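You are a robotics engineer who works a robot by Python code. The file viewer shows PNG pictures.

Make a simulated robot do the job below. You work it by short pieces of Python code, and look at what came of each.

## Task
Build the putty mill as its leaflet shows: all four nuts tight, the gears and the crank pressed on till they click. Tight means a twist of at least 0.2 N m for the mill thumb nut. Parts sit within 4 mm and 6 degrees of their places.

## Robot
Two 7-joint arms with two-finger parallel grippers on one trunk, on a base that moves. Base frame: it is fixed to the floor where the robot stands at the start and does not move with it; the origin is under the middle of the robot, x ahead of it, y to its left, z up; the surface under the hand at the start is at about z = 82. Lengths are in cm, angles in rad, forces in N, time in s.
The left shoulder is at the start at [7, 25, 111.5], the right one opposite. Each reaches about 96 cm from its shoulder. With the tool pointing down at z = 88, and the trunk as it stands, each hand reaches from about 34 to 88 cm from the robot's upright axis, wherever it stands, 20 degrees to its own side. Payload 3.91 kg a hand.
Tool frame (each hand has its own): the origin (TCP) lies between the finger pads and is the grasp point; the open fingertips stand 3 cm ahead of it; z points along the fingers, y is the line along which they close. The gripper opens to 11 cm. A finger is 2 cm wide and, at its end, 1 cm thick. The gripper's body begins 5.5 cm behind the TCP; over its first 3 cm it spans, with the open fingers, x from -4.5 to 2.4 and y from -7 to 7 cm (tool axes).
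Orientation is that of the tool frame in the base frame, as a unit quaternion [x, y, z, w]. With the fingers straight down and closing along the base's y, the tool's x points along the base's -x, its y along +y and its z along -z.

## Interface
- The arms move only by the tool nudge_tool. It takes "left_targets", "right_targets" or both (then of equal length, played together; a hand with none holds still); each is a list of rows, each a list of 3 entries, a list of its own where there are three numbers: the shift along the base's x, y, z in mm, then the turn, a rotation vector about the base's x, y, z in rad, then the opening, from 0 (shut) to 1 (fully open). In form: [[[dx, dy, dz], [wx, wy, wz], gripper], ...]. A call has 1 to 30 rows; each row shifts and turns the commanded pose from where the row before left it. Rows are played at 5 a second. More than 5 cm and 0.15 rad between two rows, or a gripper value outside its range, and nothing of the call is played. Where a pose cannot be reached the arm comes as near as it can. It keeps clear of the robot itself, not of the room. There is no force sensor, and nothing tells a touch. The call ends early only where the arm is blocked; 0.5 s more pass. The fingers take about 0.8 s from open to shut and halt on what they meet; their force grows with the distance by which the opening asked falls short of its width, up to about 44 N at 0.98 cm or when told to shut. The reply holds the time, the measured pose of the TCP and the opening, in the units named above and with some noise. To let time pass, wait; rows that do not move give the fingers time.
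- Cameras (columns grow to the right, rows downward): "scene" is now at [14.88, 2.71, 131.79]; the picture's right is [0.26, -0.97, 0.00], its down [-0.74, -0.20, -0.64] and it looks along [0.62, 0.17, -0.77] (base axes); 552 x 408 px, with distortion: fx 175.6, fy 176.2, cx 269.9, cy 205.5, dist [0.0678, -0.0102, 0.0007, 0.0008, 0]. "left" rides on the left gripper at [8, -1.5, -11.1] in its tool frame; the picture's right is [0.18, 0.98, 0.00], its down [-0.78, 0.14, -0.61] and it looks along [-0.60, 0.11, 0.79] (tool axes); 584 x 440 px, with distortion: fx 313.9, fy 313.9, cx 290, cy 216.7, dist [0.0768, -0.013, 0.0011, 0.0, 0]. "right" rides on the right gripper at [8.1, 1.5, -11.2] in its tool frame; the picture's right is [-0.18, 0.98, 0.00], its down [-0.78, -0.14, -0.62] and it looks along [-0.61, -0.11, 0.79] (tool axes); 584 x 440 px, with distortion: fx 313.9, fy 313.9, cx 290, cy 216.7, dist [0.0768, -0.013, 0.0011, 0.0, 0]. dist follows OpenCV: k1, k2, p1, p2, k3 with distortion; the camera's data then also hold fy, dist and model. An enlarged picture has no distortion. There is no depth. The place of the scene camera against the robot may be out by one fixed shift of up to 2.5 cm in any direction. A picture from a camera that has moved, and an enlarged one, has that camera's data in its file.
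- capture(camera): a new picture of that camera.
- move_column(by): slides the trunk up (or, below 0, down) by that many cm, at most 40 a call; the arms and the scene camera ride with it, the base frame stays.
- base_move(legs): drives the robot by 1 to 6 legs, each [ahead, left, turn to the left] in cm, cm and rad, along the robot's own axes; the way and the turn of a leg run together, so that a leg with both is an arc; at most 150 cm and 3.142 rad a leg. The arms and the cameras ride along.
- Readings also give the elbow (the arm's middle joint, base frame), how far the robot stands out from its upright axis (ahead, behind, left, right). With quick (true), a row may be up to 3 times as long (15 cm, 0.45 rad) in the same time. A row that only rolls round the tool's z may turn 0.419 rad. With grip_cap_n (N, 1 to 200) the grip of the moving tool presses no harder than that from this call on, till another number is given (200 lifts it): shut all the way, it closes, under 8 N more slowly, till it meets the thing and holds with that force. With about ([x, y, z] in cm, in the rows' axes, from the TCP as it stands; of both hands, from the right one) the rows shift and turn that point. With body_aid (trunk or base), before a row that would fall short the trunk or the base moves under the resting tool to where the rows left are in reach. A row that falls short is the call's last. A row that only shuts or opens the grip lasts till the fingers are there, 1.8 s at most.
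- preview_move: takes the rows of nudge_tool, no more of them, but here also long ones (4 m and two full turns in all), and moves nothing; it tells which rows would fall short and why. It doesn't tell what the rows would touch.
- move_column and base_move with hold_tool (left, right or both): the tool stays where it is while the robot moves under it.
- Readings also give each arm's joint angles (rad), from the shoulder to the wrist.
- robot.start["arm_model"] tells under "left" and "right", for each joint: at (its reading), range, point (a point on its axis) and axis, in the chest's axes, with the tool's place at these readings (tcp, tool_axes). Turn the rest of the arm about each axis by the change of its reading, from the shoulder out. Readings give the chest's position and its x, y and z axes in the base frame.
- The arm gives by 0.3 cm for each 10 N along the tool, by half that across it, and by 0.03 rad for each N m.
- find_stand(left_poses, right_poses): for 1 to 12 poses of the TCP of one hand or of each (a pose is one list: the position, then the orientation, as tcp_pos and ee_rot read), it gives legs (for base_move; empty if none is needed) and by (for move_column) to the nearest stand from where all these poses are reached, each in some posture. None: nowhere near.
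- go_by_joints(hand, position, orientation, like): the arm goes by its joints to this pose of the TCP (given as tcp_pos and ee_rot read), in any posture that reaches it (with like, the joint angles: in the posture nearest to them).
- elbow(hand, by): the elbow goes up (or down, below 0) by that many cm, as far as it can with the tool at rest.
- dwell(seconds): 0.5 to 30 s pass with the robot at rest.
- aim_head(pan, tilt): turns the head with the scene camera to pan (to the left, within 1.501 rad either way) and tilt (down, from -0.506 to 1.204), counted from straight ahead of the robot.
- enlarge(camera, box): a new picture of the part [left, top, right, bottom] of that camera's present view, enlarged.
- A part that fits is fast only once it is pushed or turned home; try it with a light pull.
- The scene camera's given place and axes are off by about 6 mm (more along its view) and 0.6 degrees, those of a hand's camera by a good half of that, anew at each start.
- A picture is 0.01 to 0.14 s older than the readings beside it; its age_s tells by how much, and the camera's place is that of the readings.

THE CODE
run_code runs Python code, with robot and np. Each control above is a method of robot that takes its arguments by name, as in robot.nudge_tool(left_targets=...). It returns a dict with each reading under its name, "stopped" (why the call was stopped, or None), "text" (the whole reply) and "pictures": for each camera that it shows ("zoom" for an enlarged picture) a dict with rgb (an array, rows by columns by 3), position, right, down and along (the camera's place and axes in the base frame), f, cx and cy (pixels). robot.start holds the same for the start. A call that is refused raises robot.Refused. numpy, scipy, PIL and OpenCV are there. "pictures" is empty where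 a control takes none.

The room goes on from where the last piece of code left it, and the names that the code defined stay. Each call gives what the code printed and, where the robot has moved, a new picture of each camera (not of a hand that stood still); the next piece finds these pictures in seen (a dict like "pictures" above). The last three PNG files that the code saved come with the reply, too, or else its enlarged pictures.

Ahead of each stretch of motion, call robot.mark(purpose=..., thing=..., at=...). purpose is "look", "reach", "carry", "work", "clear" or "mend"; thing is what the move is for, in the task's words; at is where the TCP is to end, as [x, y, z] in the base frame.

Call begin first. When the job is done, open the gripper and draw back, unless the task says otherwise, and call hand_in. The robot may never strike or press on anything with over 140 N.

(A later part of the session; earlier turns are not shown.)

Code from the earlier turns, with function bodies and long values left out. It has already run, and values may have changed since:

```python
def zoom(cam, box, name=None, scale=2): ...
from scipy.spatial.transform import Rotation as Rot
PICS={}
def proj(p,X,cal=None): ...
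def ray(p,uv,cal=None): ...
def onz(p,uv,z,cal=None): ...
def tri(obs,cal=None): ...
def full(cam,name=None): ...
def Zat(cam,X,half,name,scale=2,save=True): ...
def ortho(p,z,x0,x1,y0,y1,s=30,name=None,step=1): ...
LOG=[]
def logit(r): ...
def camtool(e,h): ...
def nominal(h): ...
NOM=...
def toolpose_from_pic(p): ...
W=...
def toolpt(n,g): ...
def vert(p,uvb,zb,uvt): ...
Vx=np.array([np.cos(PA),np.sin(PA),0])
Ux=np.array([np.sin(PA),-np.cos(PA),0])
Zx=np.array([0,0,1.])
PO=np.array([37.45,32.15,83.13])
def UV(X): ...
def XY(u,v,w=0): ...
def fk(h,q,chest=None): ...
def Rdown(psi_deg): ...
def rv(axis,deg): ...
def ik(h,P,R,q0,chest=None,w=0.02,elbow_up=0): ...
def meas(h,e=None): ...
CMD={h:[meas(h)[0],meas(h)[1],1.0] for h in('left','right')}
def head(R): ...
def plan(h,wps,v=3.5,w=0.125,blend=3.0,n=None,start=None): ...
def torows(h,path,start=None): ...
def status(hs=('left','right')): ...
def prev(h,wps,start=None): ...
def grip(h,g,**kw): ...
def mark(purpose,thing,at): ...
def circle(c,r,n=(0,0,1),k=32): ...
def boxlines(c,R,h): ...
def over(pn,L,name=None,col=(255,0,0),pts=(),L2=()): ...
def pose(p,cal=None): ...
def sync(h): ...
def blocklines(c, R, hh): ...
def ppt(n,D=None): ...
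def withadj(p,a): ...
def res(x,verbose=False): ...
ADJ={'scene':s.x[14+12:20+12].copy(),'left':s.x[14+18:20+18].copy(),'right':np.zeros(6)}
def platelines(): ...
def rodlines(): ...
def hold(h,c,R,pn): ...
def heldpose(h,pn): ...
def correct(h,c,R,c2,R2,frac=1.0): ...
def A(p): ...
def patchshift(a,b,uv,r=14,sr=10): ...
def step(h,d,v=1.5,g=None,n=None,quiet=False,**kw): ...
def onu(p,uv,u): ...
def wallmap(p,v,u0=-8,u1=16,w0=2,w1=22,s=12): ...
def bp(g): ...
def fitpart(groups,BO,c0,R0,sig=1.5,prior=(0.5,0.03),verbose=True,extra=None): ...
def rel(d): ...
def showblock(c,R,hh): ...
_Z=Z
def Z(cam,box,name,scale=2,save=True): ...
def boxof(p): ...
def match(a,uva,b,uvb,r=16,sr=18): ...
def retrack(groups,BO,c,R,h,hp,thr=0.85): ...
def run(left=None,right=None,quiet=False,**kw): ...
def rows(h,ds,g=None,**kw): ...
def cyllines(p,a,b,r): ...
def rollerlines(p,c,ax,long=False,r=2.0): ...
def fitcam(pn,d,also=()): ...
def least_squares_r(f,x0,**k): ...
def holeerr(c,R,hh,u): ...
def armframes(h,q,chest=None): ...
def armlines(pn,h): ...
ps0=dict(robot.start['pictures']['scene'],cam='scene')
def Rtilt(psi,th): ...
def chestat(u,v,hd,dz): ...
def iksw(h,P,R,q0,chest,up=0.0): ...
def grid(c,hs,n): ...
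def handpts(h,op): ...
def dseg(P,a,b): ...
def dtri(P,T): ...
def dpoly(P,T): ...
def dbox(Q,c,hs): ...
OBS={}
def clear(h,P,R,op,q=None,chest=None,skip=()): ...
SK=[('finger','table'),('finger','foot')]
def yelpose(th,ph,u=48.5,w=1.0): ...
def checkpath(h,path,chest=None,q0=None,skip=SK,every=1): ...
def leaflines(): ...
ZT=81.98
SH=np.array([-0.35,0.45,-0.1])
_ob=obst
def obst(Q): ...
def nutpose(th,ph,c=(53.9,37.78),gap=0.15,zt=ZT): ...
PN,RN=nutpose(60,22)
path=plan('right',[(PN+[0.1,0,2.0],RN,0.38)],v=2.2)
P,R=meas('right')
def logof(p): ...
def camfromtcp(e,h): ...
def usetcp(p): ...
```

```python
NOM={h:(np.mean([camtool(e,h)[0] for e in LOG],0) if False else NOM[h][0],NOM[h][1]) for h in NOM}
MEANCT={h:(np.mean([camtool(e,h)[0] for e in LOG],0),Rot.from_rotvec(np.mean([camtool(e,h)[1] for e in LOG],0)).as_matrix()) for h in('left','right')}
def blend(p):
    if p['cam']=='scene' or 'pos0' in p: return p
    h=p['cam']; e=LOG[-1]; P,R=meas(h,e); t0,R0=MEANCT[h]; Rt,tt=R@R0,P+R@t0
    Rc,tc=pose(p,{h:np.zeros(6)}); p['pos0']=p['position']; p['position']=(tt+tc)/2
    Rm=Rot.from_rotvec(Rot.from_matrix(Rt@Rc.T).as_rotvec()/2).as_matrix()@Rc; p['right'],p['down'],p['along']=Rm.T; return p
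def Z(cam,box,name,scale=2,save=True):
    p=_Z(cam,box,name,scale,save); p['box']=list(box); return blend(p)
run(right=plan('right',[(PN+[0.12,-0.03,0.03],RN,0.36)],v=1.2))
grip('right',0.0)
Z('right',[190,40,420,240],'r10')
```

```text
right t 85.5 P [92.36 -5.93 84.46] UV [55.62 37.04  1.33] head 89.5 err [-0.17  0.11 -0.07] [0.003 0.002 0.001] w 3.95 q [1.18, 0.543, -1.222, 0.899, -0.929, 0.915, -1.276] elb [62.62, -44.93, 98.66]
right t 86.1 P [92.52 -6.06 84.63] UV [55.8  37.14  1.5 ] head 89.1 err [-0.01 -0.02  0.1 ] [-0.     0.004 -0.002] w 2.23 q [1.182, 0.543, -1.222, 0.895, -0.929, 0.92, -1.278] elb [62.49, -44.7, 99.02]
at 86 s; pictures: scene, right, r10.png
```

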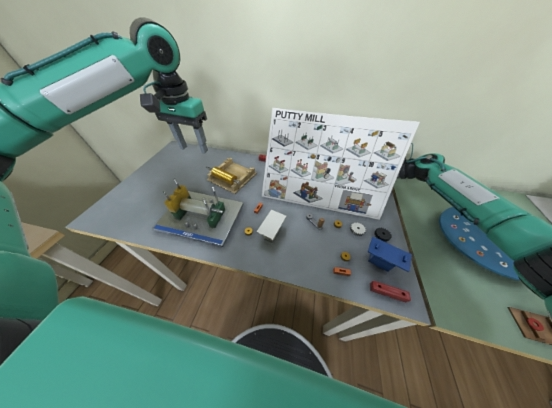

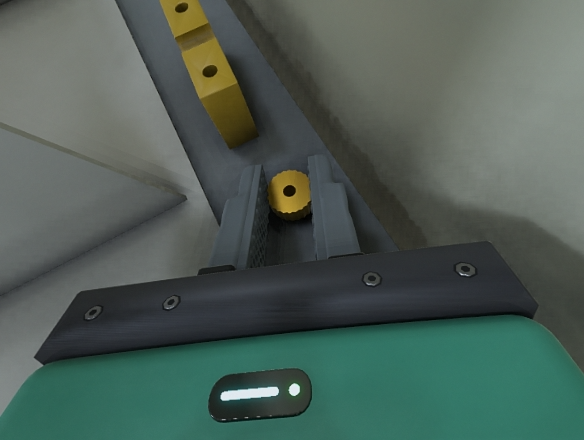

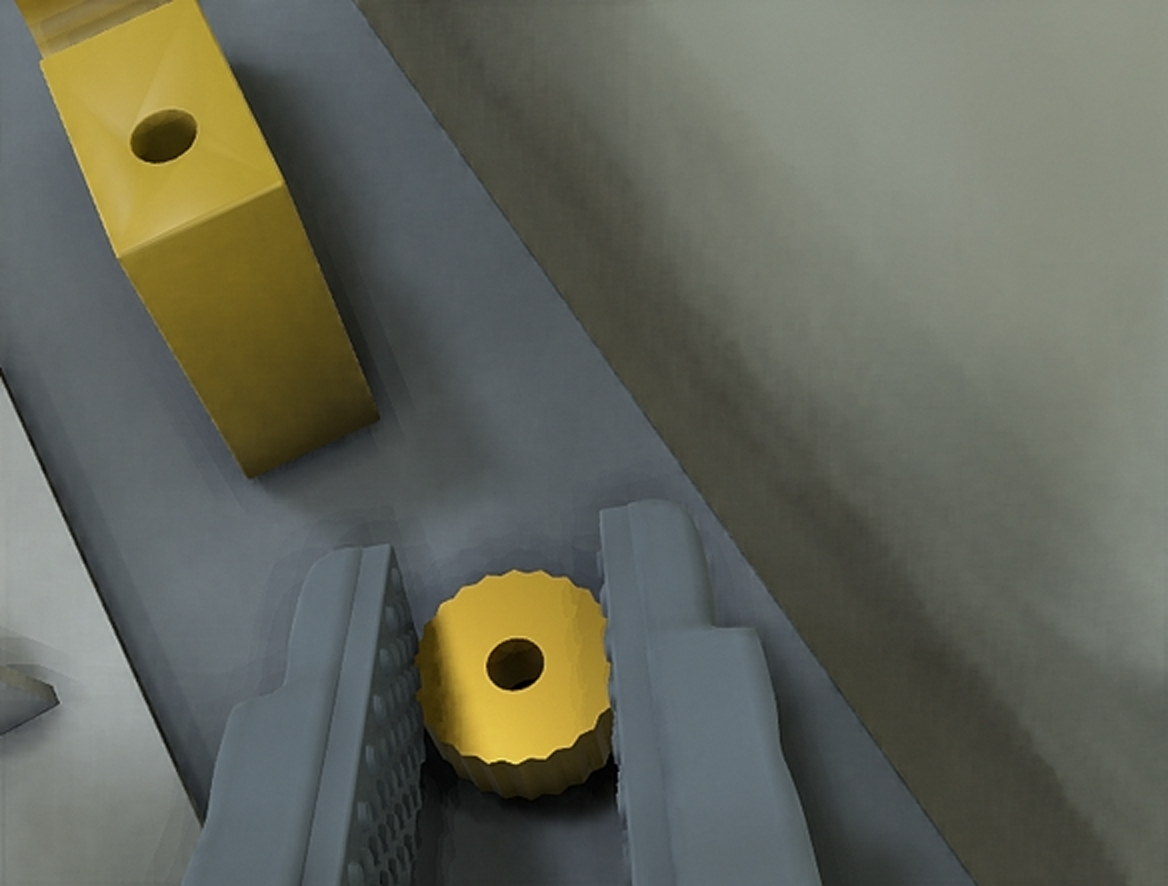

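```python
ps1=dict(seen['scene'],cam='scene')
X,e=tri([(ps0,(438.5,179.5)),(ps1,(491,237))]); print('dial centre?',UV(X),e)
def obst(Q):
    D=_ob(Q-SH); D['dial']=np.hypot(np.maximum(0,np.hypot(Q[:,0]-87.5,Q[:,1]-13.2)-12.5),np.maximum(0,Q[:,2]-3.3)); return D
OBS.update(gears=([56,8.4,-0.5],[6.1,2.4,0.7]),blue=([57.8,0.3,1.9],[5.6,4.4,3.4])); OBS.pop('dial')
print([UV(tri(W[k])[0]) for k in('bFL','bFR','bNR')])
Ph,Rh=meas('right'); nutloc=Rh.T@(np.r_[XY(53.85,37.8)[:2],ZT]-Ph); print(nutloc)
q=np.array(LOG[-1]['right_joint angles']); ch=(np.array(LOG[-1]['chest position']),np.array(LOG[-1]['chest axes']).T)
for spot in[(63.3,17),(63.3,21),(63.3,25)]:
    for psi in(45,55,65,75):
        R=rv([0,0,1],psi-head(Rh))@Rh; P=np.r_[XY(*spot)[:2],ZT]-R@nutloc; q2,e=iksw('right',P,R,q,ch,-5)
        print(spot,psi,round(e,2),clear('right',P,R,4,q2,ch,SK+[('body','table')])[:3],q2.round(2))
```

```text
dial centre? [80.41  8.42  7.46] [0.23702498908208713, 0.23702498908209044]
[array([53.86,  2.66,  4.66]), array([62.77, -0.22,  4.71]), array([61.14, -5.26,  4.7 ])]
[-1.2665 -0.1102  3.1058]
(63.3, 17) 45 0.0 [(-0.03, 'body', 'blue'), (0.9, 'finger', 'leaf'), (1.64, 'finger', 'gears')] [ 0.68  1.14 -1.01  2.07 -2.7   0.61  0.84]
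(63.3, 17) 55 0.0 [(0.79, 'finger', 'leaf'), (1.3, 'body', 'dial'), (1.53, 'body', 'blue')] [ 0.63  1.15 -0.93  2.01 -2.31  0.47  0.38]
(63.3, 17) 65 0.0 [(0.68, 'body', 'dial'), (0.97, 'finger', 'leaf'), (1.98, 'finger', 'gears')] [ 0.63  1.15 -0.9   1.93 -1.78  0.45 -0.21]
(63.3, 17) 75 0.0 [(0.0, 'body', 'dial'), (0.9, 'neck', 'dial'), (1.34, 'finger', 'leaf')] [ 0.67  1.13 -0.9   1.83 -1.35  0.55 -0.69]
(63.3, 21) 45 0.0 [(1.65, 'finger', 'leaf'), (2.11, 'body', 'gears'), (2.19, 'body', 'dial')] [ 0.79  1.08 -1.09  1.96 -2.62  0.58  0.78]
(63.3, 21) 55 0.0 [(1.18, 'body', 'dial'), (1.95, 'finger', 'leaf'), (2.65, 'body', 'gears')] [ 0.77  1.09 -1.03  1.89 -2.21  0.46  0.3 ]
(63.3, 21) 65 0.0 [(0.24, 'body', 'dial'), (1.56, 'neck', 'dial'), (2.27, 'finger', 'leaf')] [ 0.77  1.09 -1.    1.81 -1.69  0.46 -0.29]
(63.3, 21) 75 0.0 [(0.0, 'body', 'dial'), (0.77, 'neck', 'dial'), (2.75, 'finger', 'leaf')] [ 0.8   1.07 -1.    1.71 -1.29  0.57 -0.76]
(63.3, 25) 45 0.0 [(1.68, 'body', 'leaf'), (2.35, 'body', 'dial'), (2.81, 'finger', 'leaf')] [ 0.89  1.02 -1.15  1.84 -2.54  0.55  0.7 ]
(63.3, 25) 55 0.0 [(1.18, 'body', 'dial'), (2.71, 'neck', 'dial'), (2.91, 'body', 'leaf')] [ 0.87  1.03 -1.1   1.77 -2.1   0.45  0.19]
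(63.3, 25) 65 0.0 [(0.74, 'body', 'dial'), (1.71, 'neck', 'dial'), (3.27, 'wrist', 'dial')] [ 0.88  1.02 -1.08  1.68 -1.58  0.47 -0.39]
(63.3, 25) 75 0.0 [(0.35, 'body', 'dial'), (1.22, 'neck', 'dial'), (2.78, 'wrist', 'dial')] [ 0.9   1.   -1.07  1.57 -1.22  0.6  -0.83]
at 86 s; pictures: none, as the robot has not moved
```

```python
X,e=tri([('s_t1',(1079,103)),('r_f',(73,431))]); print('dial peg',UV(X),e)
o2=[onz('s_r',uv,ZT+1.3) for uv in[(314,573),(452,544),(479,583),(335,613)]]; print('orange2',[UV(x) for x in o2],'nut3',UV(onz('s_r',(353,427),ZT+1.07)),'white',[UV(onz('s_m',uv,87.8)) for uv in [(354,225),(524,239),(517,494),(328,477)]],'crank',UV(onz('s_m',(680,181),ZT+1.1)),UV(onz('s_m',(827,175),ZT+4)))
OBS.update(or2=([47.7,-7.5,-0.45],[2.3,0.8,0.7]),nut3=([46.8,-2.4,-0.5],[1.3,1.3,0.6]),red1=([58.3,-9.4,0],[4,1.2,1.1]),white=([26.3,-0.8,1.9],[3.8,5.2,3]),crank=([40,7,0.8],[4,3,2.3]))
for spot in[(33,-8),(34,-7)]:
    for psi in(100,108,116):
        R=rv([0,0,1],psi-head(Rh))@Rh; P=np.r_[XY(*spot)[:2],ZT]-R@nutloc; q2,e=iksw('right',P,R,q,ch,-5)
        print(spot,psi,round(e,2),clear('right',P,R,4,q2,ch,SK+[('body','table')])[:3],q2.round(2))
Rd=rv([0,0,1],104-head(Rh))@Rh; Pd=np.r_[XY(33.5,-7.5)[:2],ZT]-Rd@nutloc
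wps=[(Ph+[0,0,3],None,None),(XY(64,32,9),None,None),(XY(68,20,13),None,None),(XY(58,4,13),None,None),(Pd+[0,0,9],Rd,None),(Pd+[0,0,1],None,None)]
path=plan('right',wps,blend=2.5); checkpath('right',path,skip=SK+[('body','table')]); print(len(path),prev('right',wps))
```

```text
dial peg [78.25 14.68  2.85] [0.0887293683945451, 0.08872936839455321]
orange2 [array([45.03, -7.05,  0.15]), array([49.1 , -6.64,  0.15]), array([49.28, -7.85,  0.15]), array([45.1 , -8.26,  0.15])] nut3 [48.16 -2.59 -0.08] white [array([23.8 ,  4.62,  4.67]), array([29.04,  3.44,  4.67]), array([26.94, -5.7 ,  4.67]), array([21.73, -4.53,  4.67])] crank [36.47  9.25 -0.05] [40.34  6.51  2.85]
(33, -8) 100 0.0 [(1.67, 'body', 'or2'), (2.65, 'finger', 'white'), (3.65, 'neck', 'or2')] [ 1.11  0.76 -1.7   2.35 -2.59  0.52  0.55]
(33, -8) 108 0.0 [(1.84, 'body', 'or2'), (2.35, 'finger', 'white'), (3.08, 'wrist', 'blue')] [ 1.11  0.77 -1.65  2.3  -2.18  0.45  0.11]
(33, -8) 116 0.0 [(1.56, 'wrist', 'blue'), (1.92, 'body', 'or2'), (1.95, 'finger', 'white')] [ 1.11  0.76 -1.61  2.23 -1.76  0.47 -0.34]
(34, -7) 100 0.0 [(1.02, 'body', 'or2'), (3.01, 'body', 'nut3'), (3.37, 'neck', 'or2')] [ 1.1   0.8  -1.67  2.34 -2.5   0.49  0.45]
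(34, -7) 108 0.0 [(1.15, 'body', 'or2'), (2.14, 'body', 'nut3'), (2.46, 'wrist', 'blue')] [ 1.09  0.8  -1.62  2.28 -2.07  0.45 -0.01]
(34, -7) 116 0.0 [(1.16, 'body', 'or2'), (1.31, 'wrist', 'blue'), (1.53, 'body', 'nut3')] [ 1.09  0.79 -1.58  2.22 -1.67  0.49 -0.44]
worst [((1.63, 'body', 'wall'), 0, np.float64(0.0), [1.34, 0.56, -1.57, 0.89, -0.6, 0.84, -1.38]), ((2.16, 'body', 'or2'), 24, np.float64(0.0), [1.32, 0.76, -1.87, 2.33, -2.53, 0.38, 0.58]), ((2.25, 'body', 'wall'), 1, np.float64(0.0), [1.36, 0.6, -1.56, 0.95, -0.62, 0.84, -1.34])] max ik err 0.0 end q [1.32, 0.76, -1.87, 2.33, -2.53, 0.38, 0.58]
25 every row is in reach
at 86 s; pictures: scene
```

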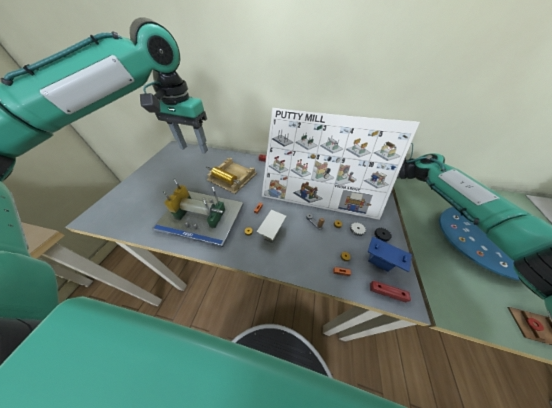

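```python
Pd=np.r_[XY(33,-8)[:2],ZT]-Rd@nutloc
mark('carry','nut',Pd)
wps=[(Ph+[0,0,3],None,None),(XY(64,32,9),None,None),(XY(68,20,13),None,None),(XY(58,4,14),None,None),(Pd+[0,0,11],Rd,None),(Pd+[0,0,5],None,None)]
run(right=plan('right',wps,blend=2.5))
e=LOG[-1]; ch=(np.array(e['chest position']),np.array(e['chest axes']).T); q=np.array(e['right_joint angles'])
print(clear('right',*meas('right'),2.3,q,ch)[:4]); q2,_=ik('right',Pd,Rd,q,ch); print(clear('right',Pd,Rd,4,q2,ch,SK)[:6])
```

```text
right t 91.5 P [42.65 -3.45 89.75] UV [35.01 -8.27  6.62] head 103.3 err [-0.14 -0.01  0.12] [-0.001  0.002 -0.008] w 0.0 q [1.047, 0.775, -1.463, 2.407, -2.239, 0.634, 0.262] elb [58.96, -54.27, 96.67]
[(2.75, 'finger', 'white'), (5.39, 'finger', 'table'), (6.24, 'body', 'or2'), (6.43, 'body', 'blue')]
[(1.72, 'body', 'or2'), (2.25, 'body', 'table'), (2.49, 'finger', 'white'), (3.43, 'neck', 'or2'), (3.7, 'body', 'nut3'), (3.93, 'wrist', 'blue')]
at 92 s; pictures: scene, right
```

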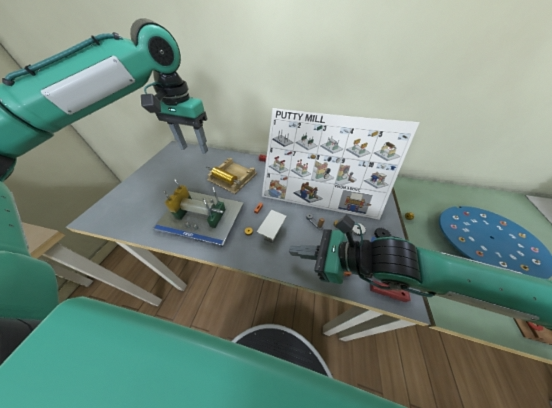

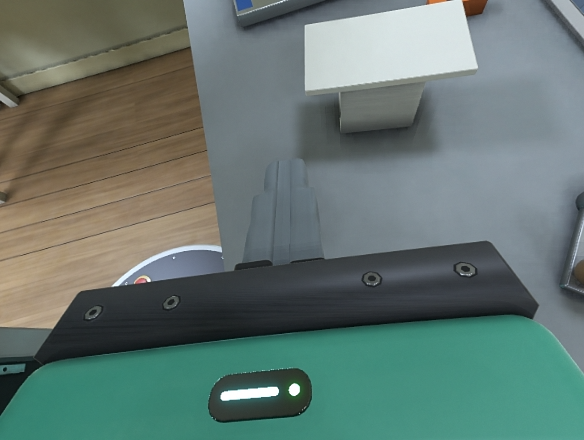

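```python
Z('scene',[380,190,450,242],'s18'); Z('scene',[380,160,551,330],'a'); Z('right',[230,140,350,230],'b')
```

```text
at 92 s; pictures: s18.png, a.png, b.png
```

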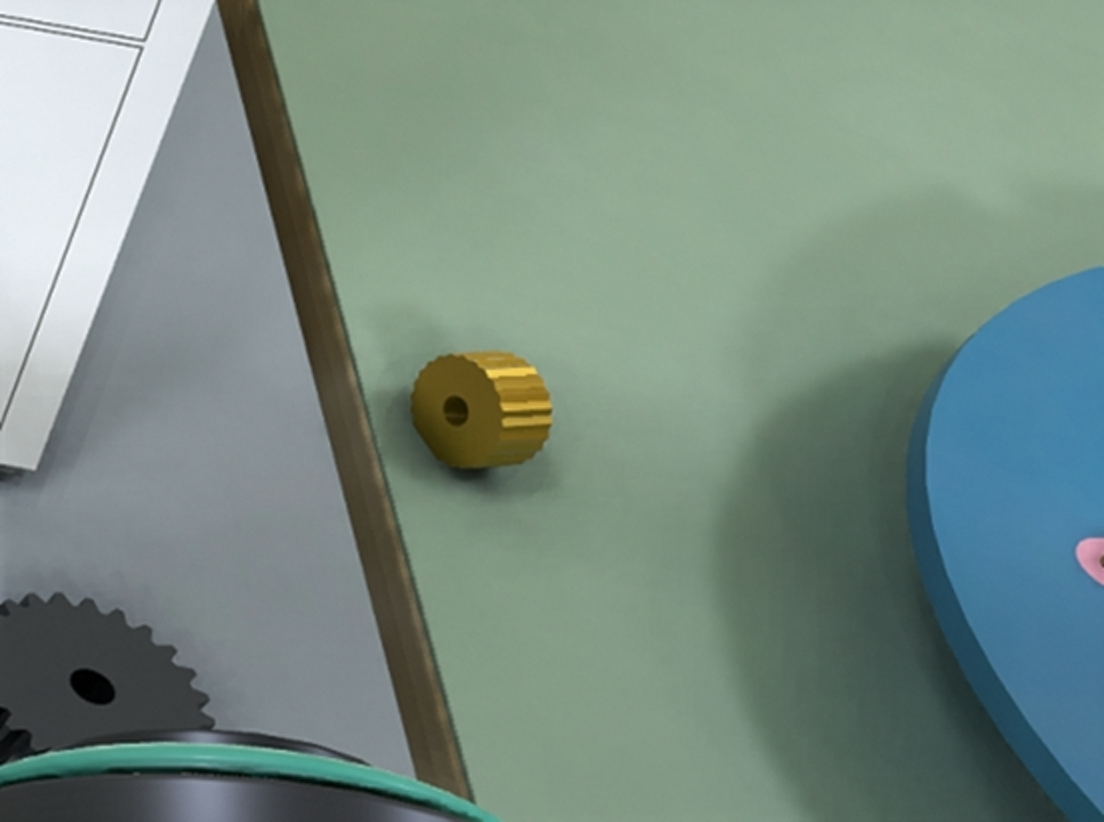

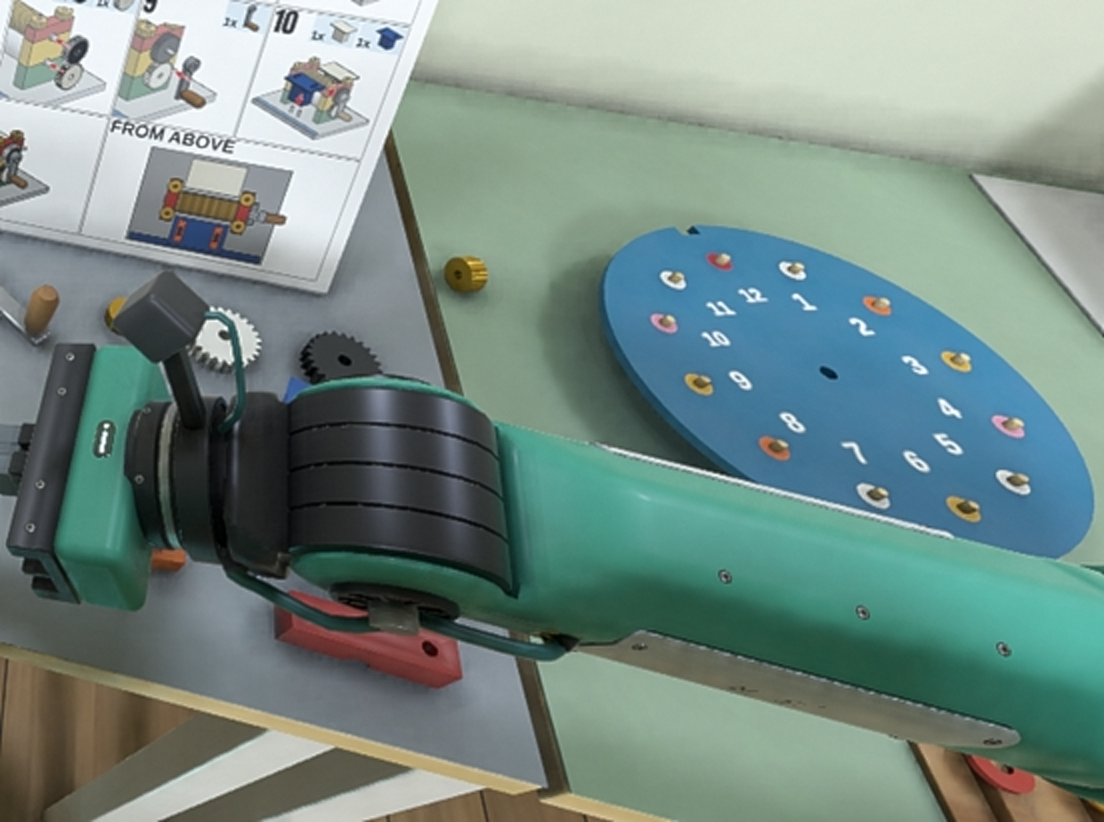

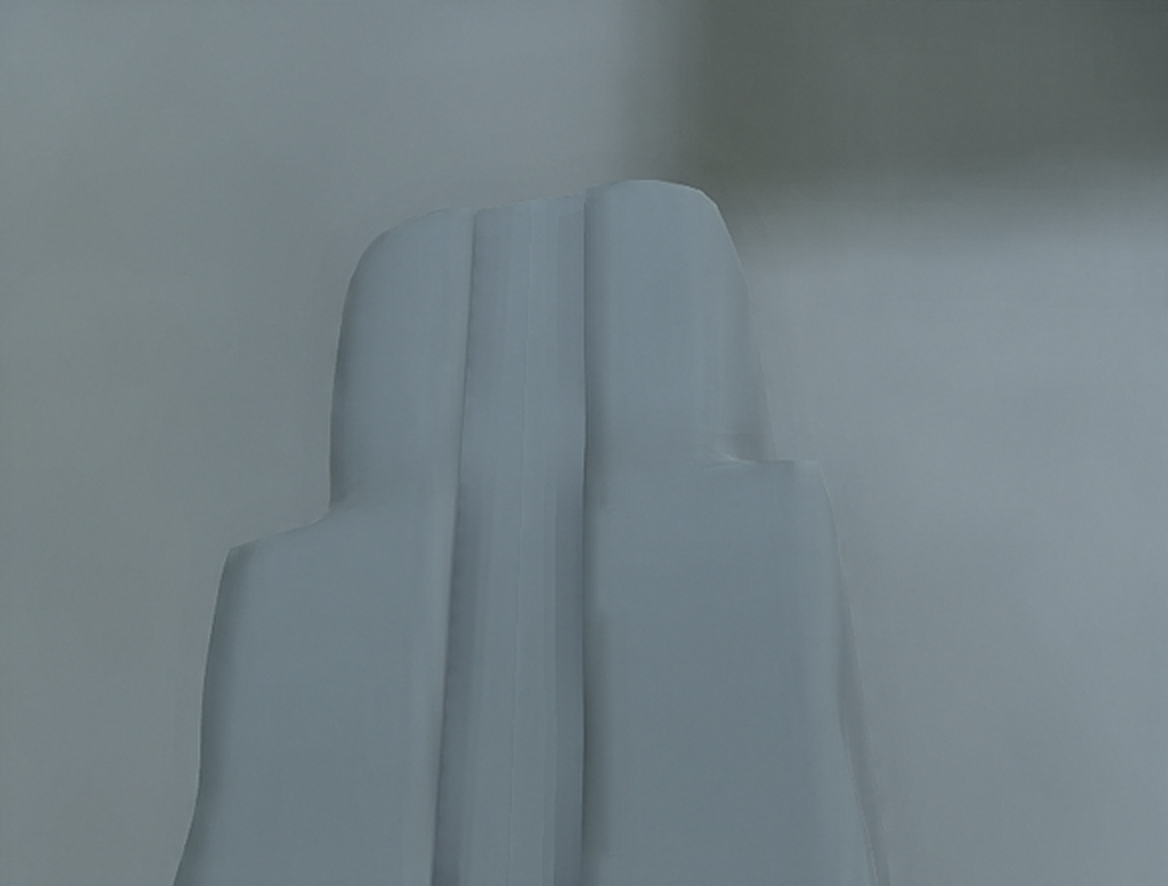

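```python
f1,f2=onz('s18',(455,410),ZT+1.25),onz('s18',(507,407),ZT+1.25); print('nut4',UV(f1),UV(f2),np.linalg.norm(f2-f1))
OBS['nut4']=([(UV(f1)[0]+UV(f2)[0])/2,(UV(f1)[1]+UV(f2)[1])/2,0.1],[1.3,1.3,1.3])
yh=[onz('r10',(163,135),ZT+4.27),onz('r8',(458,302),ZT+4.27),onz('r9',(232,266),ZT+4.27),onz('r8',(346,89),ZT+4.27),onz('r9',(118,12),ZT+4.27)]; print([UV(x) for x in yh])
def yelpose(th,ph,u,w):
    R=Rtilt(111.6-ph,th); return XY(u,37.13-0.072*(u-47.7),w)-R@[-1,0,3],R
q0=np.array([1.2,0.45,-1.25,0.85,-0.8,0.9,-1.3]); res_=[]
for u in(46.6,47.2,47.8):
  for th in(56,60,64,68,72):
    for ph in(9,11,13,15):
      for w in(0.3,0.8):
        P,R=yelpose(th,ph,u,w); c_=clear('right',P,R,3.4,None,None,SK); res_.append((u,c_[0][0],th,ph,w,c_[:3]))
  for r_ in sorted([x for x in res_ if x[0]==u],reverse=True)[:2]: print(r_)
  for r_ in sorted([x for x in res_ if x[0]==u and x[2]<=60],reverse=True)[:1]: print(r_)
```

```text
nut4 [68.14 17.99  0.1 ] [69.26 18.38  0.1 ] 1.1829577381640273
[array([47.67, 37.21,  3.12]), array([47.8 , 37.13,  3.12]), array([47.91, 37.05,  3.12]), array([42.59, 37.48,  3.12]), array([42.79, 37.39,  3.12])]
(46.6, 1.12, 72, 11, 0.8, [(1.12, 'body', 'gus51'), (1.28, 'body', 'wall'), (1.32, 'finger', 'gus51')])
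(46.6, 1.01, 72, 9, 0.8, [(1.01, 'body', 'wall'), (1.37, 'body', 'gus51'), (1.41, 'body', 'foot')])
(46.6, 0.72, 60, 9, 0.8, [(0.72, 'body', 'gus51'), (0.79, 'body', 'wall'), (1.82, 'finger', 'gus51')])
(47.2, 1.33, 72, 11, 0.8, [(1.33, 'body', 'wall'), (1.33, 'finger', 'gus51'), (1.41, 'body', 'foot')])
(47.2, 1.24, 68, 11, 0.8, [(1.24, 'body', 'wall'), (1.32, 'body', 'gus51'), (1.42, 'finger', 'gus51')])
(47.2, 0.84, 60, 9, 0.8, [(0.84, 'body', 'wall'), (0.96, 'body', 'gus51'), (1.78, 'finger', 'gus51')])
(47.8, 1.37, 72, 11, 0.8, [(1.37, 'body', 'wall'), (1.37, 'finger', 'gus51'), (1.41, 'body', 'foot')])
(47.8, 1.36, 68, 13, 0.8, [(1.36, 'finger', 'gus51'), (1.55, 'body', 'wall'), (1.67, 'body', 'gus51')])
(47.8, 1.11, 60, 11, 0.8, [(1.11, 'body', 'wall'), (1.12, 'body', 'gus51'), (1.65, 'finger', 'gus51')])
at 92 s; pictures: none, as the robot has not moved
```

```python
PY,RY=yelpose(64,11,47.1,0.8)
mark('reach','yellow block',PY)
wps=[(CMD['right'][0]+[0,0,6],None,0.1),(XY(58,4,14),None,0.3),(XY(68,20,13),RY,0.36),(XY(64,33,10),None,None),(PY+XY(3,-0.6,3.2)-PO,None,None)]
path=plan('right',wps,blend=2.5); checkpath('right',path+[(PY+(1-k)*(XY(3,-0.6,3.2)-PO),RY,0.34) for k in(.3,.6,1)]); print(prev('right',wps+[(PY,None,None)]))
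run(right=path)
Z('right',[0,0,584,330],'r11')
```

```text
worst [((0.85, 'body', 'gus51'), 27, np.float64(0.0), [1.34, 0.41, -1.59, 0.72, -0.45, 1.01, -1.56]), ((1.39, 'body', 'wall'), 26, np.float64(0.0), [1.36, 0.44, -1.58, 0.76, -0.46, 1.01, -1.54]), ((1.57, 'body', 'wall'), 25, np.float64(0.0), [1.37, 0.47, -1.58, 0.78, -0.47, 1.02, -1.53])] max ik err 0.0 end q [1.34, 0.41, -1.59, 0.72, -0.45, 1.01, -1.56]
every row is in reach
right t 97.0 P [90.17 -3.11 89.17] UV [52.19 36.04  6.04] head 100.6 err [-0.14  0.08 -0.17] [-0.002 -0.001  0.   ] w 3.92 q [1.25, 0.489, -1.239, 0.841, -0.81, 1.086, -1.393] elb [63.41, -42.3, 100.56]
at 97 s; pictures: scene, right, r11.png
```

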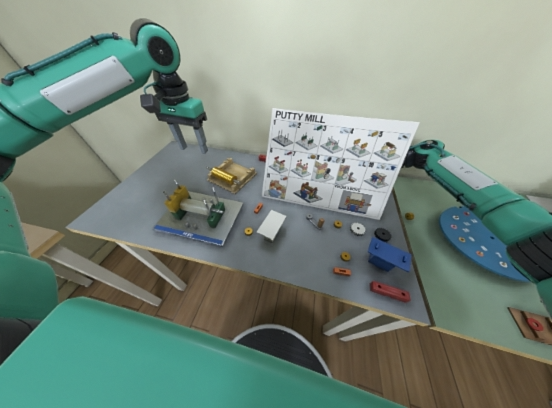

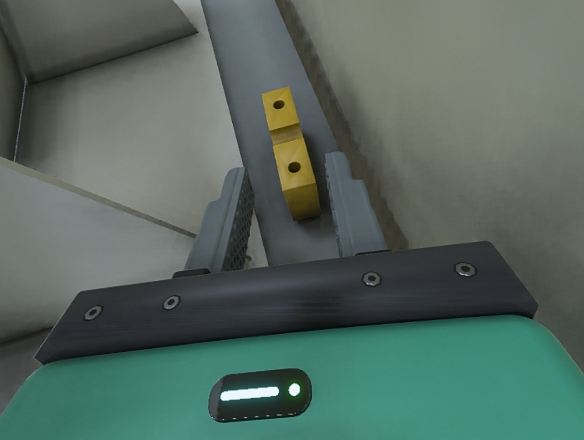

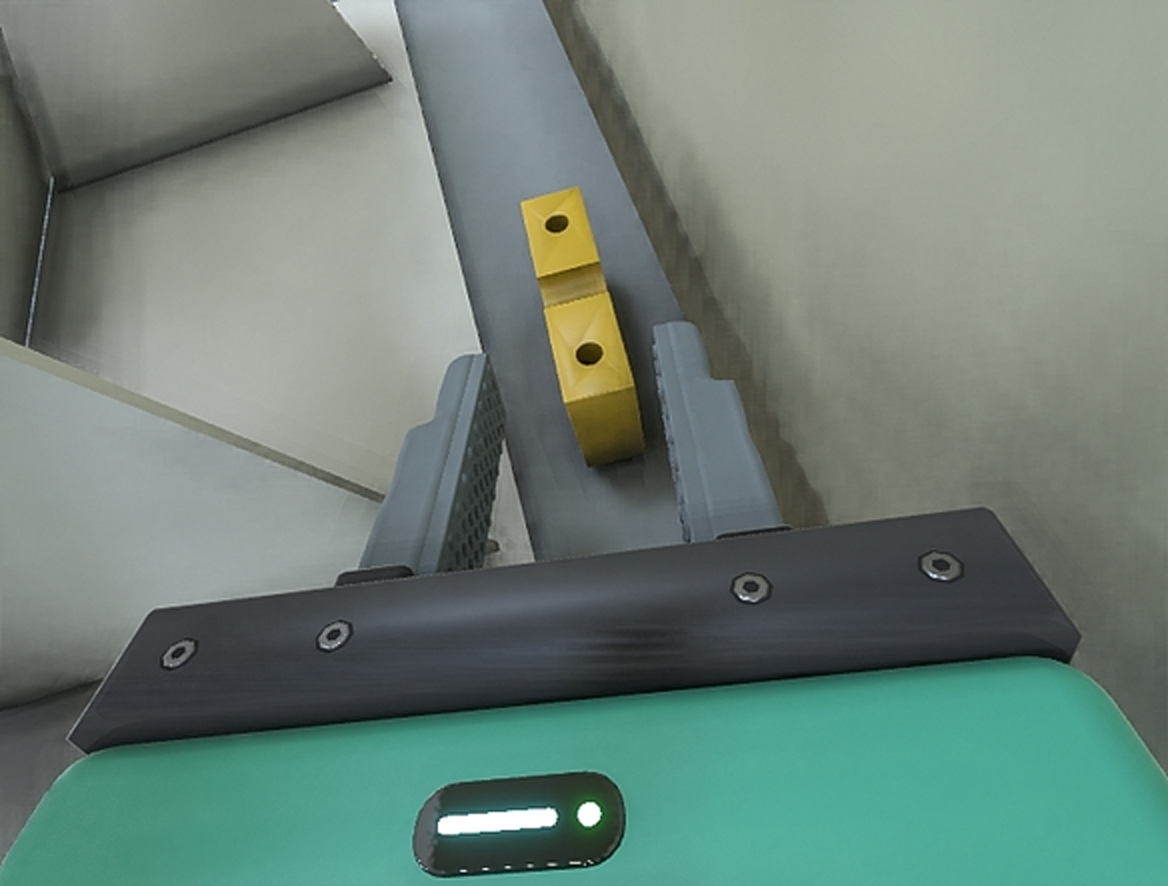

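```python
hn,hf=onz('r11',(589,353),ZT+4.27),onz('r11',(556,223),ZT+4.27); print(UV(hn),UV(hf),np.linalg.norm(hn-hf),'gusset',[UV(onu('r11',uv,51.05)) for uv in[(499,547),(385,494),(0,337)]],'edge',UV(onz('r11',(680,315),ZT)),UV(onz('r11',(545,0),ZT)))
d=UV(hn)-[47.7,37.13,3.12]; print(d)
tgt=PY+(0.1+0.5*d[0])*Ux+(0.1+d[1])*Vx+0.12*Zx
print(clear('right',tgt,RY,3.7,None,None,SK)[:3])
if abs(d[:2]).max()<0.35:
    run(right=plan('right',[(tgt,RY,0.34)],v=1.2))
    print(clear('right',*meas('right'),3.7,None,None,SK)[:3])
    grip('right',0.0)
    Z('right',[170,60,420,270],'r12')
```

```text
[47.75 37.21  3.12] [42.55 37.56  3.12] 5.209388580357298 gusset [array([51.05, 32.74, -0.63]), array([51.05, 31.4 ,  4.83]), array([51.05, 29.12, 12.42])] edge [44.35 40.98 -1.15] [23.06 41.12 -1.15]
[0.05 0.08 0.  ]
[(0.97, 'body', 'wall'), (1.07, 'body', 'gus51'), (1.59, 'finger', 'gus51')]
right t 98.5 P [89.9  -0.03 86.19] UV [49.23 36.92  3.06] head 100.2 err [-0.08  0.2  -0.07] [-0.     0.004  0.001] w 3.82 q [1.225, 0.403, -1.237, 0.747, -0.815, 1.073, -1.438] elb [63.14, -39.03, 99.38]
[(0.91, 'body', 'gus51'), (0.95, 'body', 'wall'), (1.58, 'finger', 'gus51')]
right t 99.1 P [89.97  0.02 86.12] UV [49.21 37.    2.99] head 100.3 err [-0.01  0.25 -0.14] [-0.005  0.002  0.   ] w 1.95 q [1.227, 0.401, -1.239, 0.744, -0.817, 1.075, -1.438] elb [63.2, -38.81, 99.56]
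at 99 s; pictures: scene, right, r12.png
```

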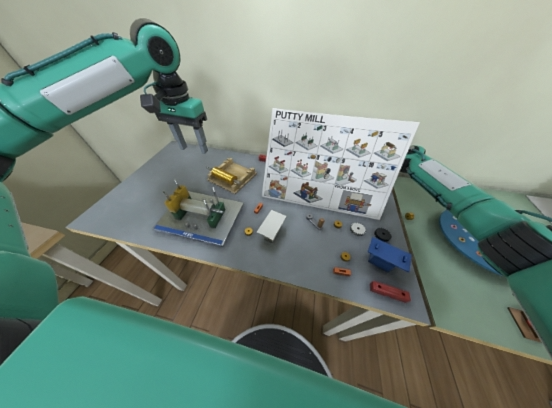

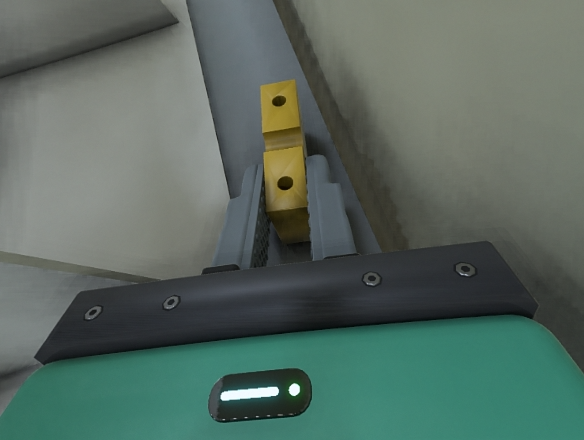

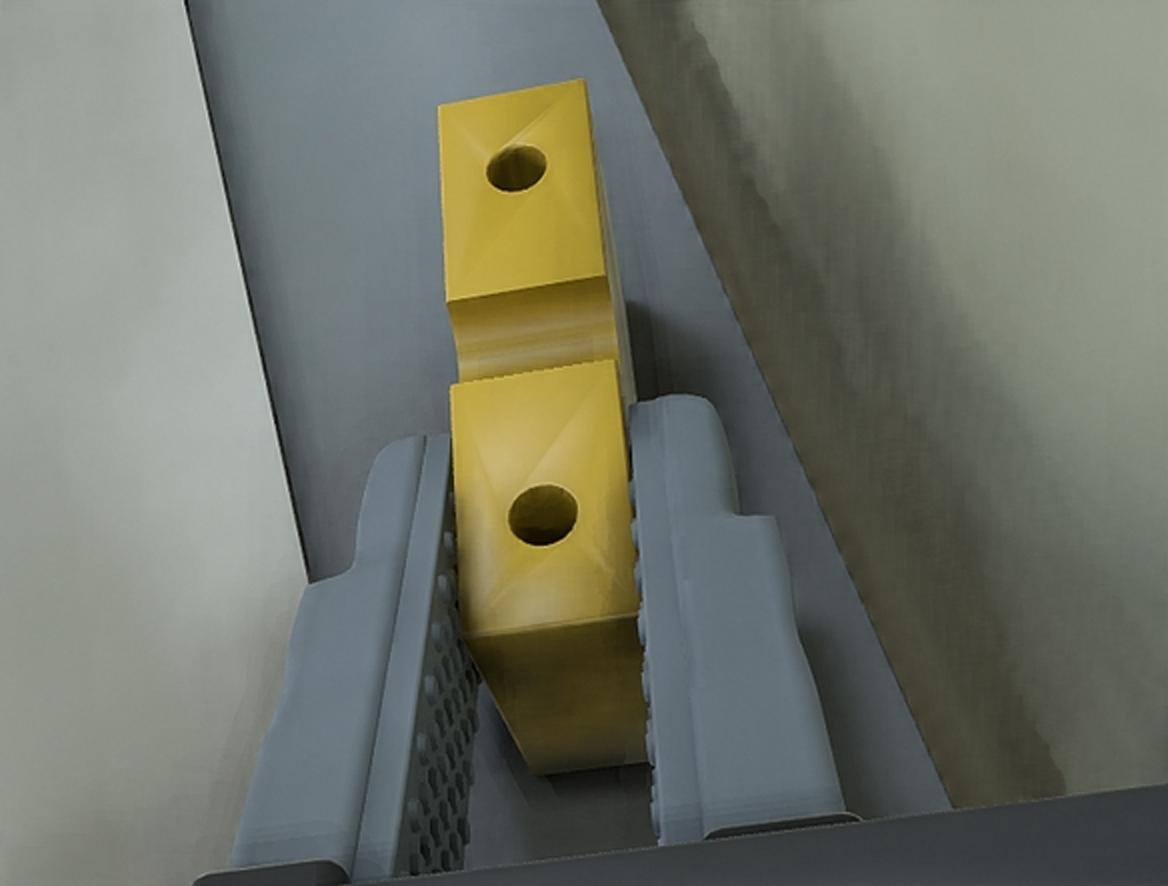

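```python
mark('carry','yellow block',XY(6.2,-5,8))
P0,R0=meas('right'); cY=(onz('r12',(543,515),ZT+4.27)+onz('r12',(516,168),ZT+4.27))/2; RYb=Rdown(head(R0)); YL=(R0.T@(cY-P0),R0.T@RYb)
a=full('right')
step('right',1.2*Ux-0.25*Vx+2.2*Zx,v=1.2)
b=full('right'); print(patchshift(a,b,(279,101),9),patchshift(a,b,(286,183),10))
LOAD={'left':None,'right':YL[0]+grid([0,0,2.13],[4,1,2.14],[9,3,4])@YL[1].T}
_hp=handpts
def handpts(h,op):
    S=_hp(h,op)
    if LOAD[h] is not None: S['load']=(LOAD[h],0)
    return S
wps=[(XY(54,36,8),None,None),(XY(65,32,11),Rtilt(92,64),None),(XY(70,21,14),Rtilt(72,64),None),(XY(67,4,17),Rtilt(50,64),None),(XY(50,-1,19),Rtilt(35,64),None)]
path=plan('right',wps,v=3.0,blend=2.5); qe=checkpath('right',path); print(prev('right',wps))
for st in[(14,-53,0,0),(14,-56,0,0),(10,-55,0,0),(10,-55,-8,0)]:
    ch=chestat(*st); o=[]
    for w in(17.3,8.1):
        R=Rdown(21.6)@YL[1].T; P=XY(6.2,0,w)-R@YL[0]; q2,e=iksw('right',P,R,np.array([1.4,0.0,-1.5,2.0,-2.4,1.7,1.8]),ch,-3); o+=[q2.round(2),round(e,2)]
    print(st,*o)
```

```text
right t 100.5 P [89.97 -1.41 88.56] UV [50.54 36.48  5.43] head 100.6 err [-0.22  0.03  0.1 ] [0.003 0.001 0.001] w 1.96 q [1.243, 0.45, -1.234, 0.812, -0.817, 1.075, -1.4] elb [63.37, -40.93, 100.13]
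(array([-0.1,  0. ], dtype=float32), 1.0) (array([-0.06, -0.02], dtype=float32), 1.0)
worst [((1.4, 'body', 'wall'), 0, np.float64(0.0), [1.38, 0.47, -1.58, 0.78, -0.47, 1.03, -1.52]), ((1.81, 'body', 'wall'), 1, np.float64(0.0), [1.39, 0.51, -1.57, 0.82, -0.48, 1.04, -1.5]), ((2.67, 'body', 'wall'), 2, np.float64(0.0), [1.4, 0.58, -1.56, 0.89, -0.5, 1.02, -1.47])] max ik err 5.53 end q [1.6, 0.75, -1.55, 2.51, -2.52, 1.59, 1.55]
right hand would fall short: row 5 (row 5: joint 4 at its end (1 is at the shoulder); short by 15.4 cm and 0.227 rad; the last pose is in reach with the trunk moved by -20.0 cm; with body_aid the robot looks for a place from which the rows are in reach)
(14, -53, 0, 0) [ 1.47  0.07 -1.57  2.12 -2.74  2.01  1.75] 0.0 [ 1.39  0.07 -1.78  2.07 -2.86  1.92  1.88] 0.01
(14, -56, 0, 0) [ 1.46  0.1  -1.56  2.06 -2.76  1.93  1.7 ] 0.0 [ 1.4   0.1  -1.77  2.02 -2.86  1.84  1.85] 0.01
(10, -55, 0, 0) [ 1.46  0.2  -1.56  2.18 -2.76  1.95  1.71] 0.0 [ 1.43  0.19 -1.8   2.13 -2.86  1.85  1.89] 0.02
(10, -55, -8, 0) [ 1.46  0.07 -1.57  2.08 -2.77  1.86  1.66] 0.0 [ 1.43  0.06 -1.8   2.04 -2.86  1.76  1.84] 0.02
at 101 s; pictures: scene, right
```

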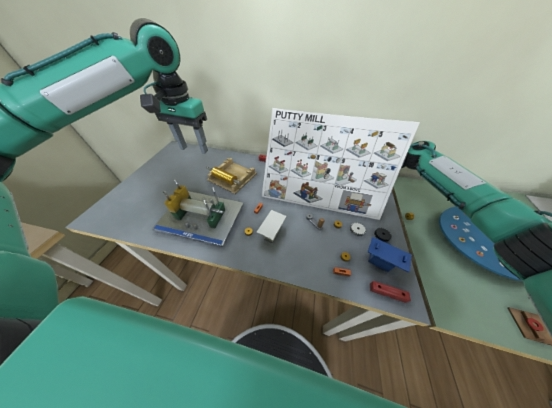

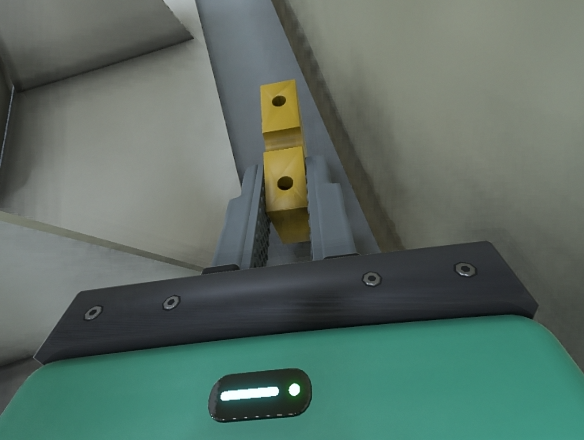

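```python
wps=[(XY(54,36,8),None,None),(XY(65,32,11),Rtilt(92,64),None),(XY(70,21,14),Rtilt(78,64),None),(XY(64,7,18),Rtilt(68,64),None)]
path=plan('right',wps,v=3.0,blend=2.5); qe=checkpath('right',path); t=prev('right',wps); print(t)
if t.startswith('every'):
    run(right=path)
    b=full('right'); print(patchshift(a,b,(279,101),9),patchshift(a,b,(286,183),10))
```

```text
worst [((1.4, 'body', 'wall'), 0, np.float64(0.0), [1.38, 0.47, -1.58, 0.78, -0.47, 1.03, -1.52]), ((1.82, 'body', 'wall'), 1, np.float64(0.0), [1.39, 0.51, -1.57, 0.82, -0.48, 1.04, -1.5]), ((1.88, 'load', 'leaf'), 11, np.float64(0.0), [1.36, 1.29, -1.45, 1.83, -0.9, 0.55, -0.85])] max ik err 0.0 end q [1.33, 1.48, -1.39, 2.27, -1.6, 0.43, -0.02]
every row is in reach
right t 104.4 P [ 67.58 -24.76 101.01] UV [64.01  7.06 17.88] head 67.6 err [ 0.06  0.02 -0.12] [ 0.001  0.003 -0.002] w 1.96 q [1.319, 1.484, -1.368, 2.281, -1.597, 0.429, -0.024] elb [44.57, -74.13, 110.59]
(array([-0.09,  0.25], dtype=float32), 0.98) (array([0.08, 0.17], dtype=float32), 0.98)
at 104 s; pictures: scene, right
```

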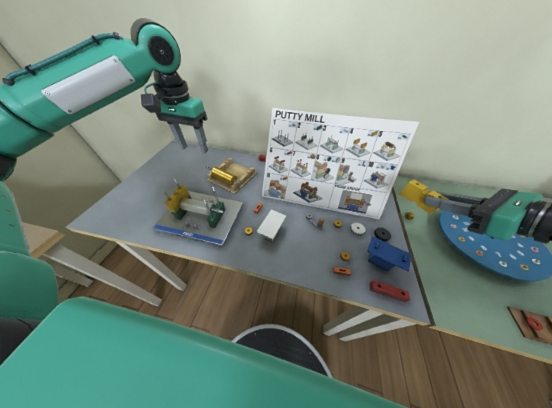

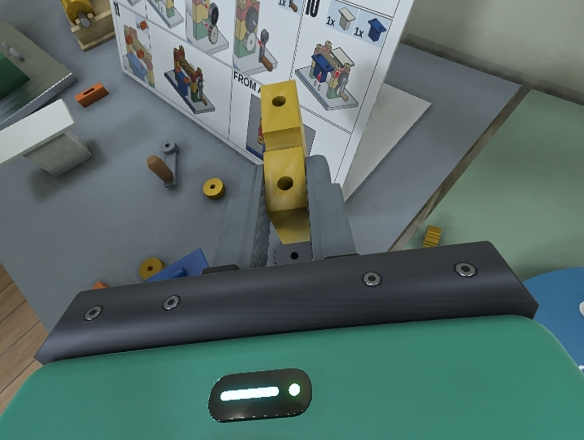

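```python
Z('right',[390,200,480,268],'r_nut4',save=False)
r=robot.base_move(legs=[[-11,23,0]]); logit(r); print(r['stopped'],r['robot x, y, heading'],UV([*r['robot x, y, heading'][:2],0]))
for h in('left','right'): sync(h)
status()
Rp=Rdown(21.6)@YL[1].T; Pp=XY(6.2,0,17.4)-Rp@YL[0]; print(UV(Pp))
wps=[(Pp+XY(3,0,1.5)-PO,Rp,None),(Pp,None,None)]
print(prev('right',wps+[(Pp-[0,0,9.5],None,None)]))
path=plan('right',wps); checkpath('right',path)
```

```text
None [-9.12, -1.05, 0.379] [ 13.73 -55.52 -83.13]
left t 106.5 P [ 27.46  53.57 105.18] UV [-23.59  -1.4   22.05] head 200.4 err [0. 0. 0.] [0. 0. 0.] w 5.69 q [1.649, 1.108, -1.33, 1.813, 1.688, -1.861, 0.705] elb [-6.9, 63.81, 113.36]
right t 106.5 P [ 48.92  -7.83 101.22] UV [41.39 -4.05 18.09] head 68.0 err [0. 0. 0.] [0. 0. 0.] w 1.96 q [1.319, 1.485, -1.367, 2.283, -1.599, 0.429, -0.023] elb [26.05, -56.91, 110.27]
[ 6.19 -4.2  17.27]
every row is in reach
worst [((0.93, 'load', 'mill'), 12, np.float64(0.0), [1.54, 0.1, -1.62, 2.06, -2.69, 1.9, 1.78]), ((1.49, 'load', 'mill'), 11, np.float64(0.0), [1.55, 0.12, -1.61, 2.08, -2.68, 1.9, 1.78]), ((2.31, 'load', 'mill'), 10, np.float64(0.0), [1.55, 0.19, -1.6, 2.14, -2.68, 1.89, 1.76])] max ik err 0.0 end q [1.54, 0.1, -1.62, 2.06, -2.69, 1.9, 1.78]
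at 107 s; pictures: scene, right, left, 375_zoom.png
```

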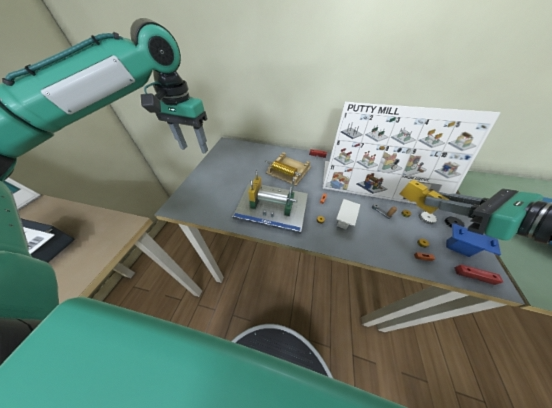

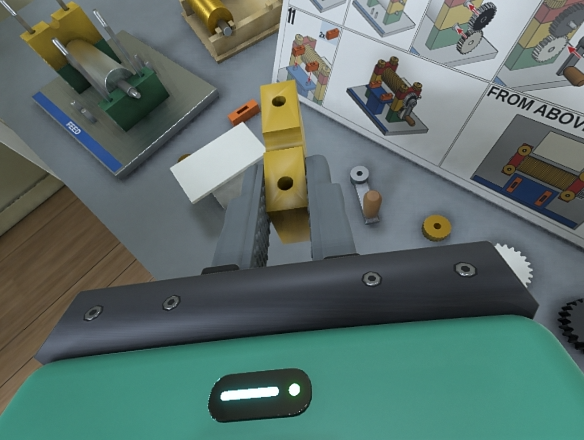

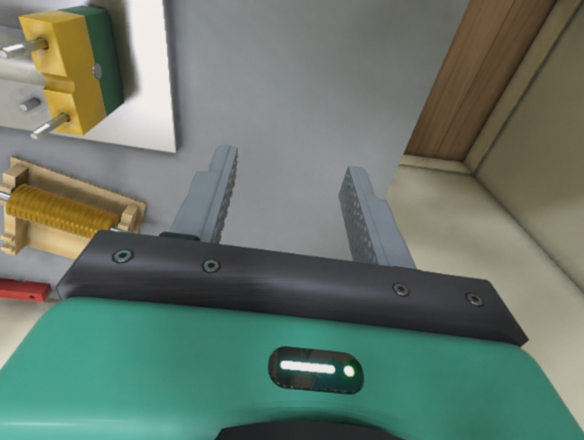

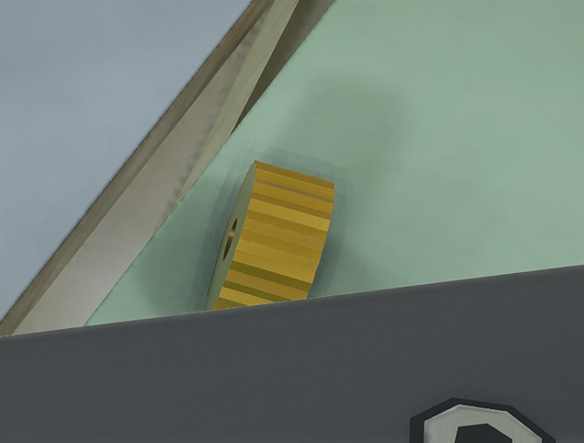

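```python
pl=plan('left',[(XY(-8,9,20),Rtilt(315,0)@np.eye(3) if False else rv([np.sin(np.radians(140)),-np.cos(np.radians(140)),0],-22)@Rdown(140),0.58)])
print(pl[-1][1][:,2],rel(pl[-1][1][:,2])); print(prev('left',[(pl[-1][0],pl[-1][1],None)]))
run(left=pl,right=path)
ADJ={'scene':ADJ['scene'],'left':np.array([0,0.1,-0.18,0,0,0]),'right':np.array([0.05,0.05,-0.14,0.002,-0.003,0.001])}
A(Z('right',[140,0,540,300],'r13')); A(Zat('scene',XY(2,0,10),11,'s19')); A(Zat('left',XY(6.2,0,11),9,'l10'))
```

```text
[ 0.287  -0.2408 -0.9272] [ 0.33   0.178 -0.927]
every row is in reach
left t 109.6 P [ 42.89  43.13 103.09] UV [-8.21  9.1  19.96] head 140.2 err [ 0.02  0.23 -0.04] [-0.001 -0.003  0.004] w 6.31 q [1.532, 0.826, -1.255, 1.655, 1.658, -1.482, -0.243] elb [4.22, 60.96, 110.31]
right t 109.6 P [ 35.94  25.03 100.44] UV [ 6.06 -4.03 17.31] head 21.2 err [0.12 0.19 0.04] [-0.     0.001 -0.007] w 1.95 q [1.621, 0.094, -1.663, 2.072, -2.616, 1.883, 1.857] elb [44.47, -9.0, 112.79]
at 110 s; pictures: scene, right, left, r13.png, s19.png, l10.png
```

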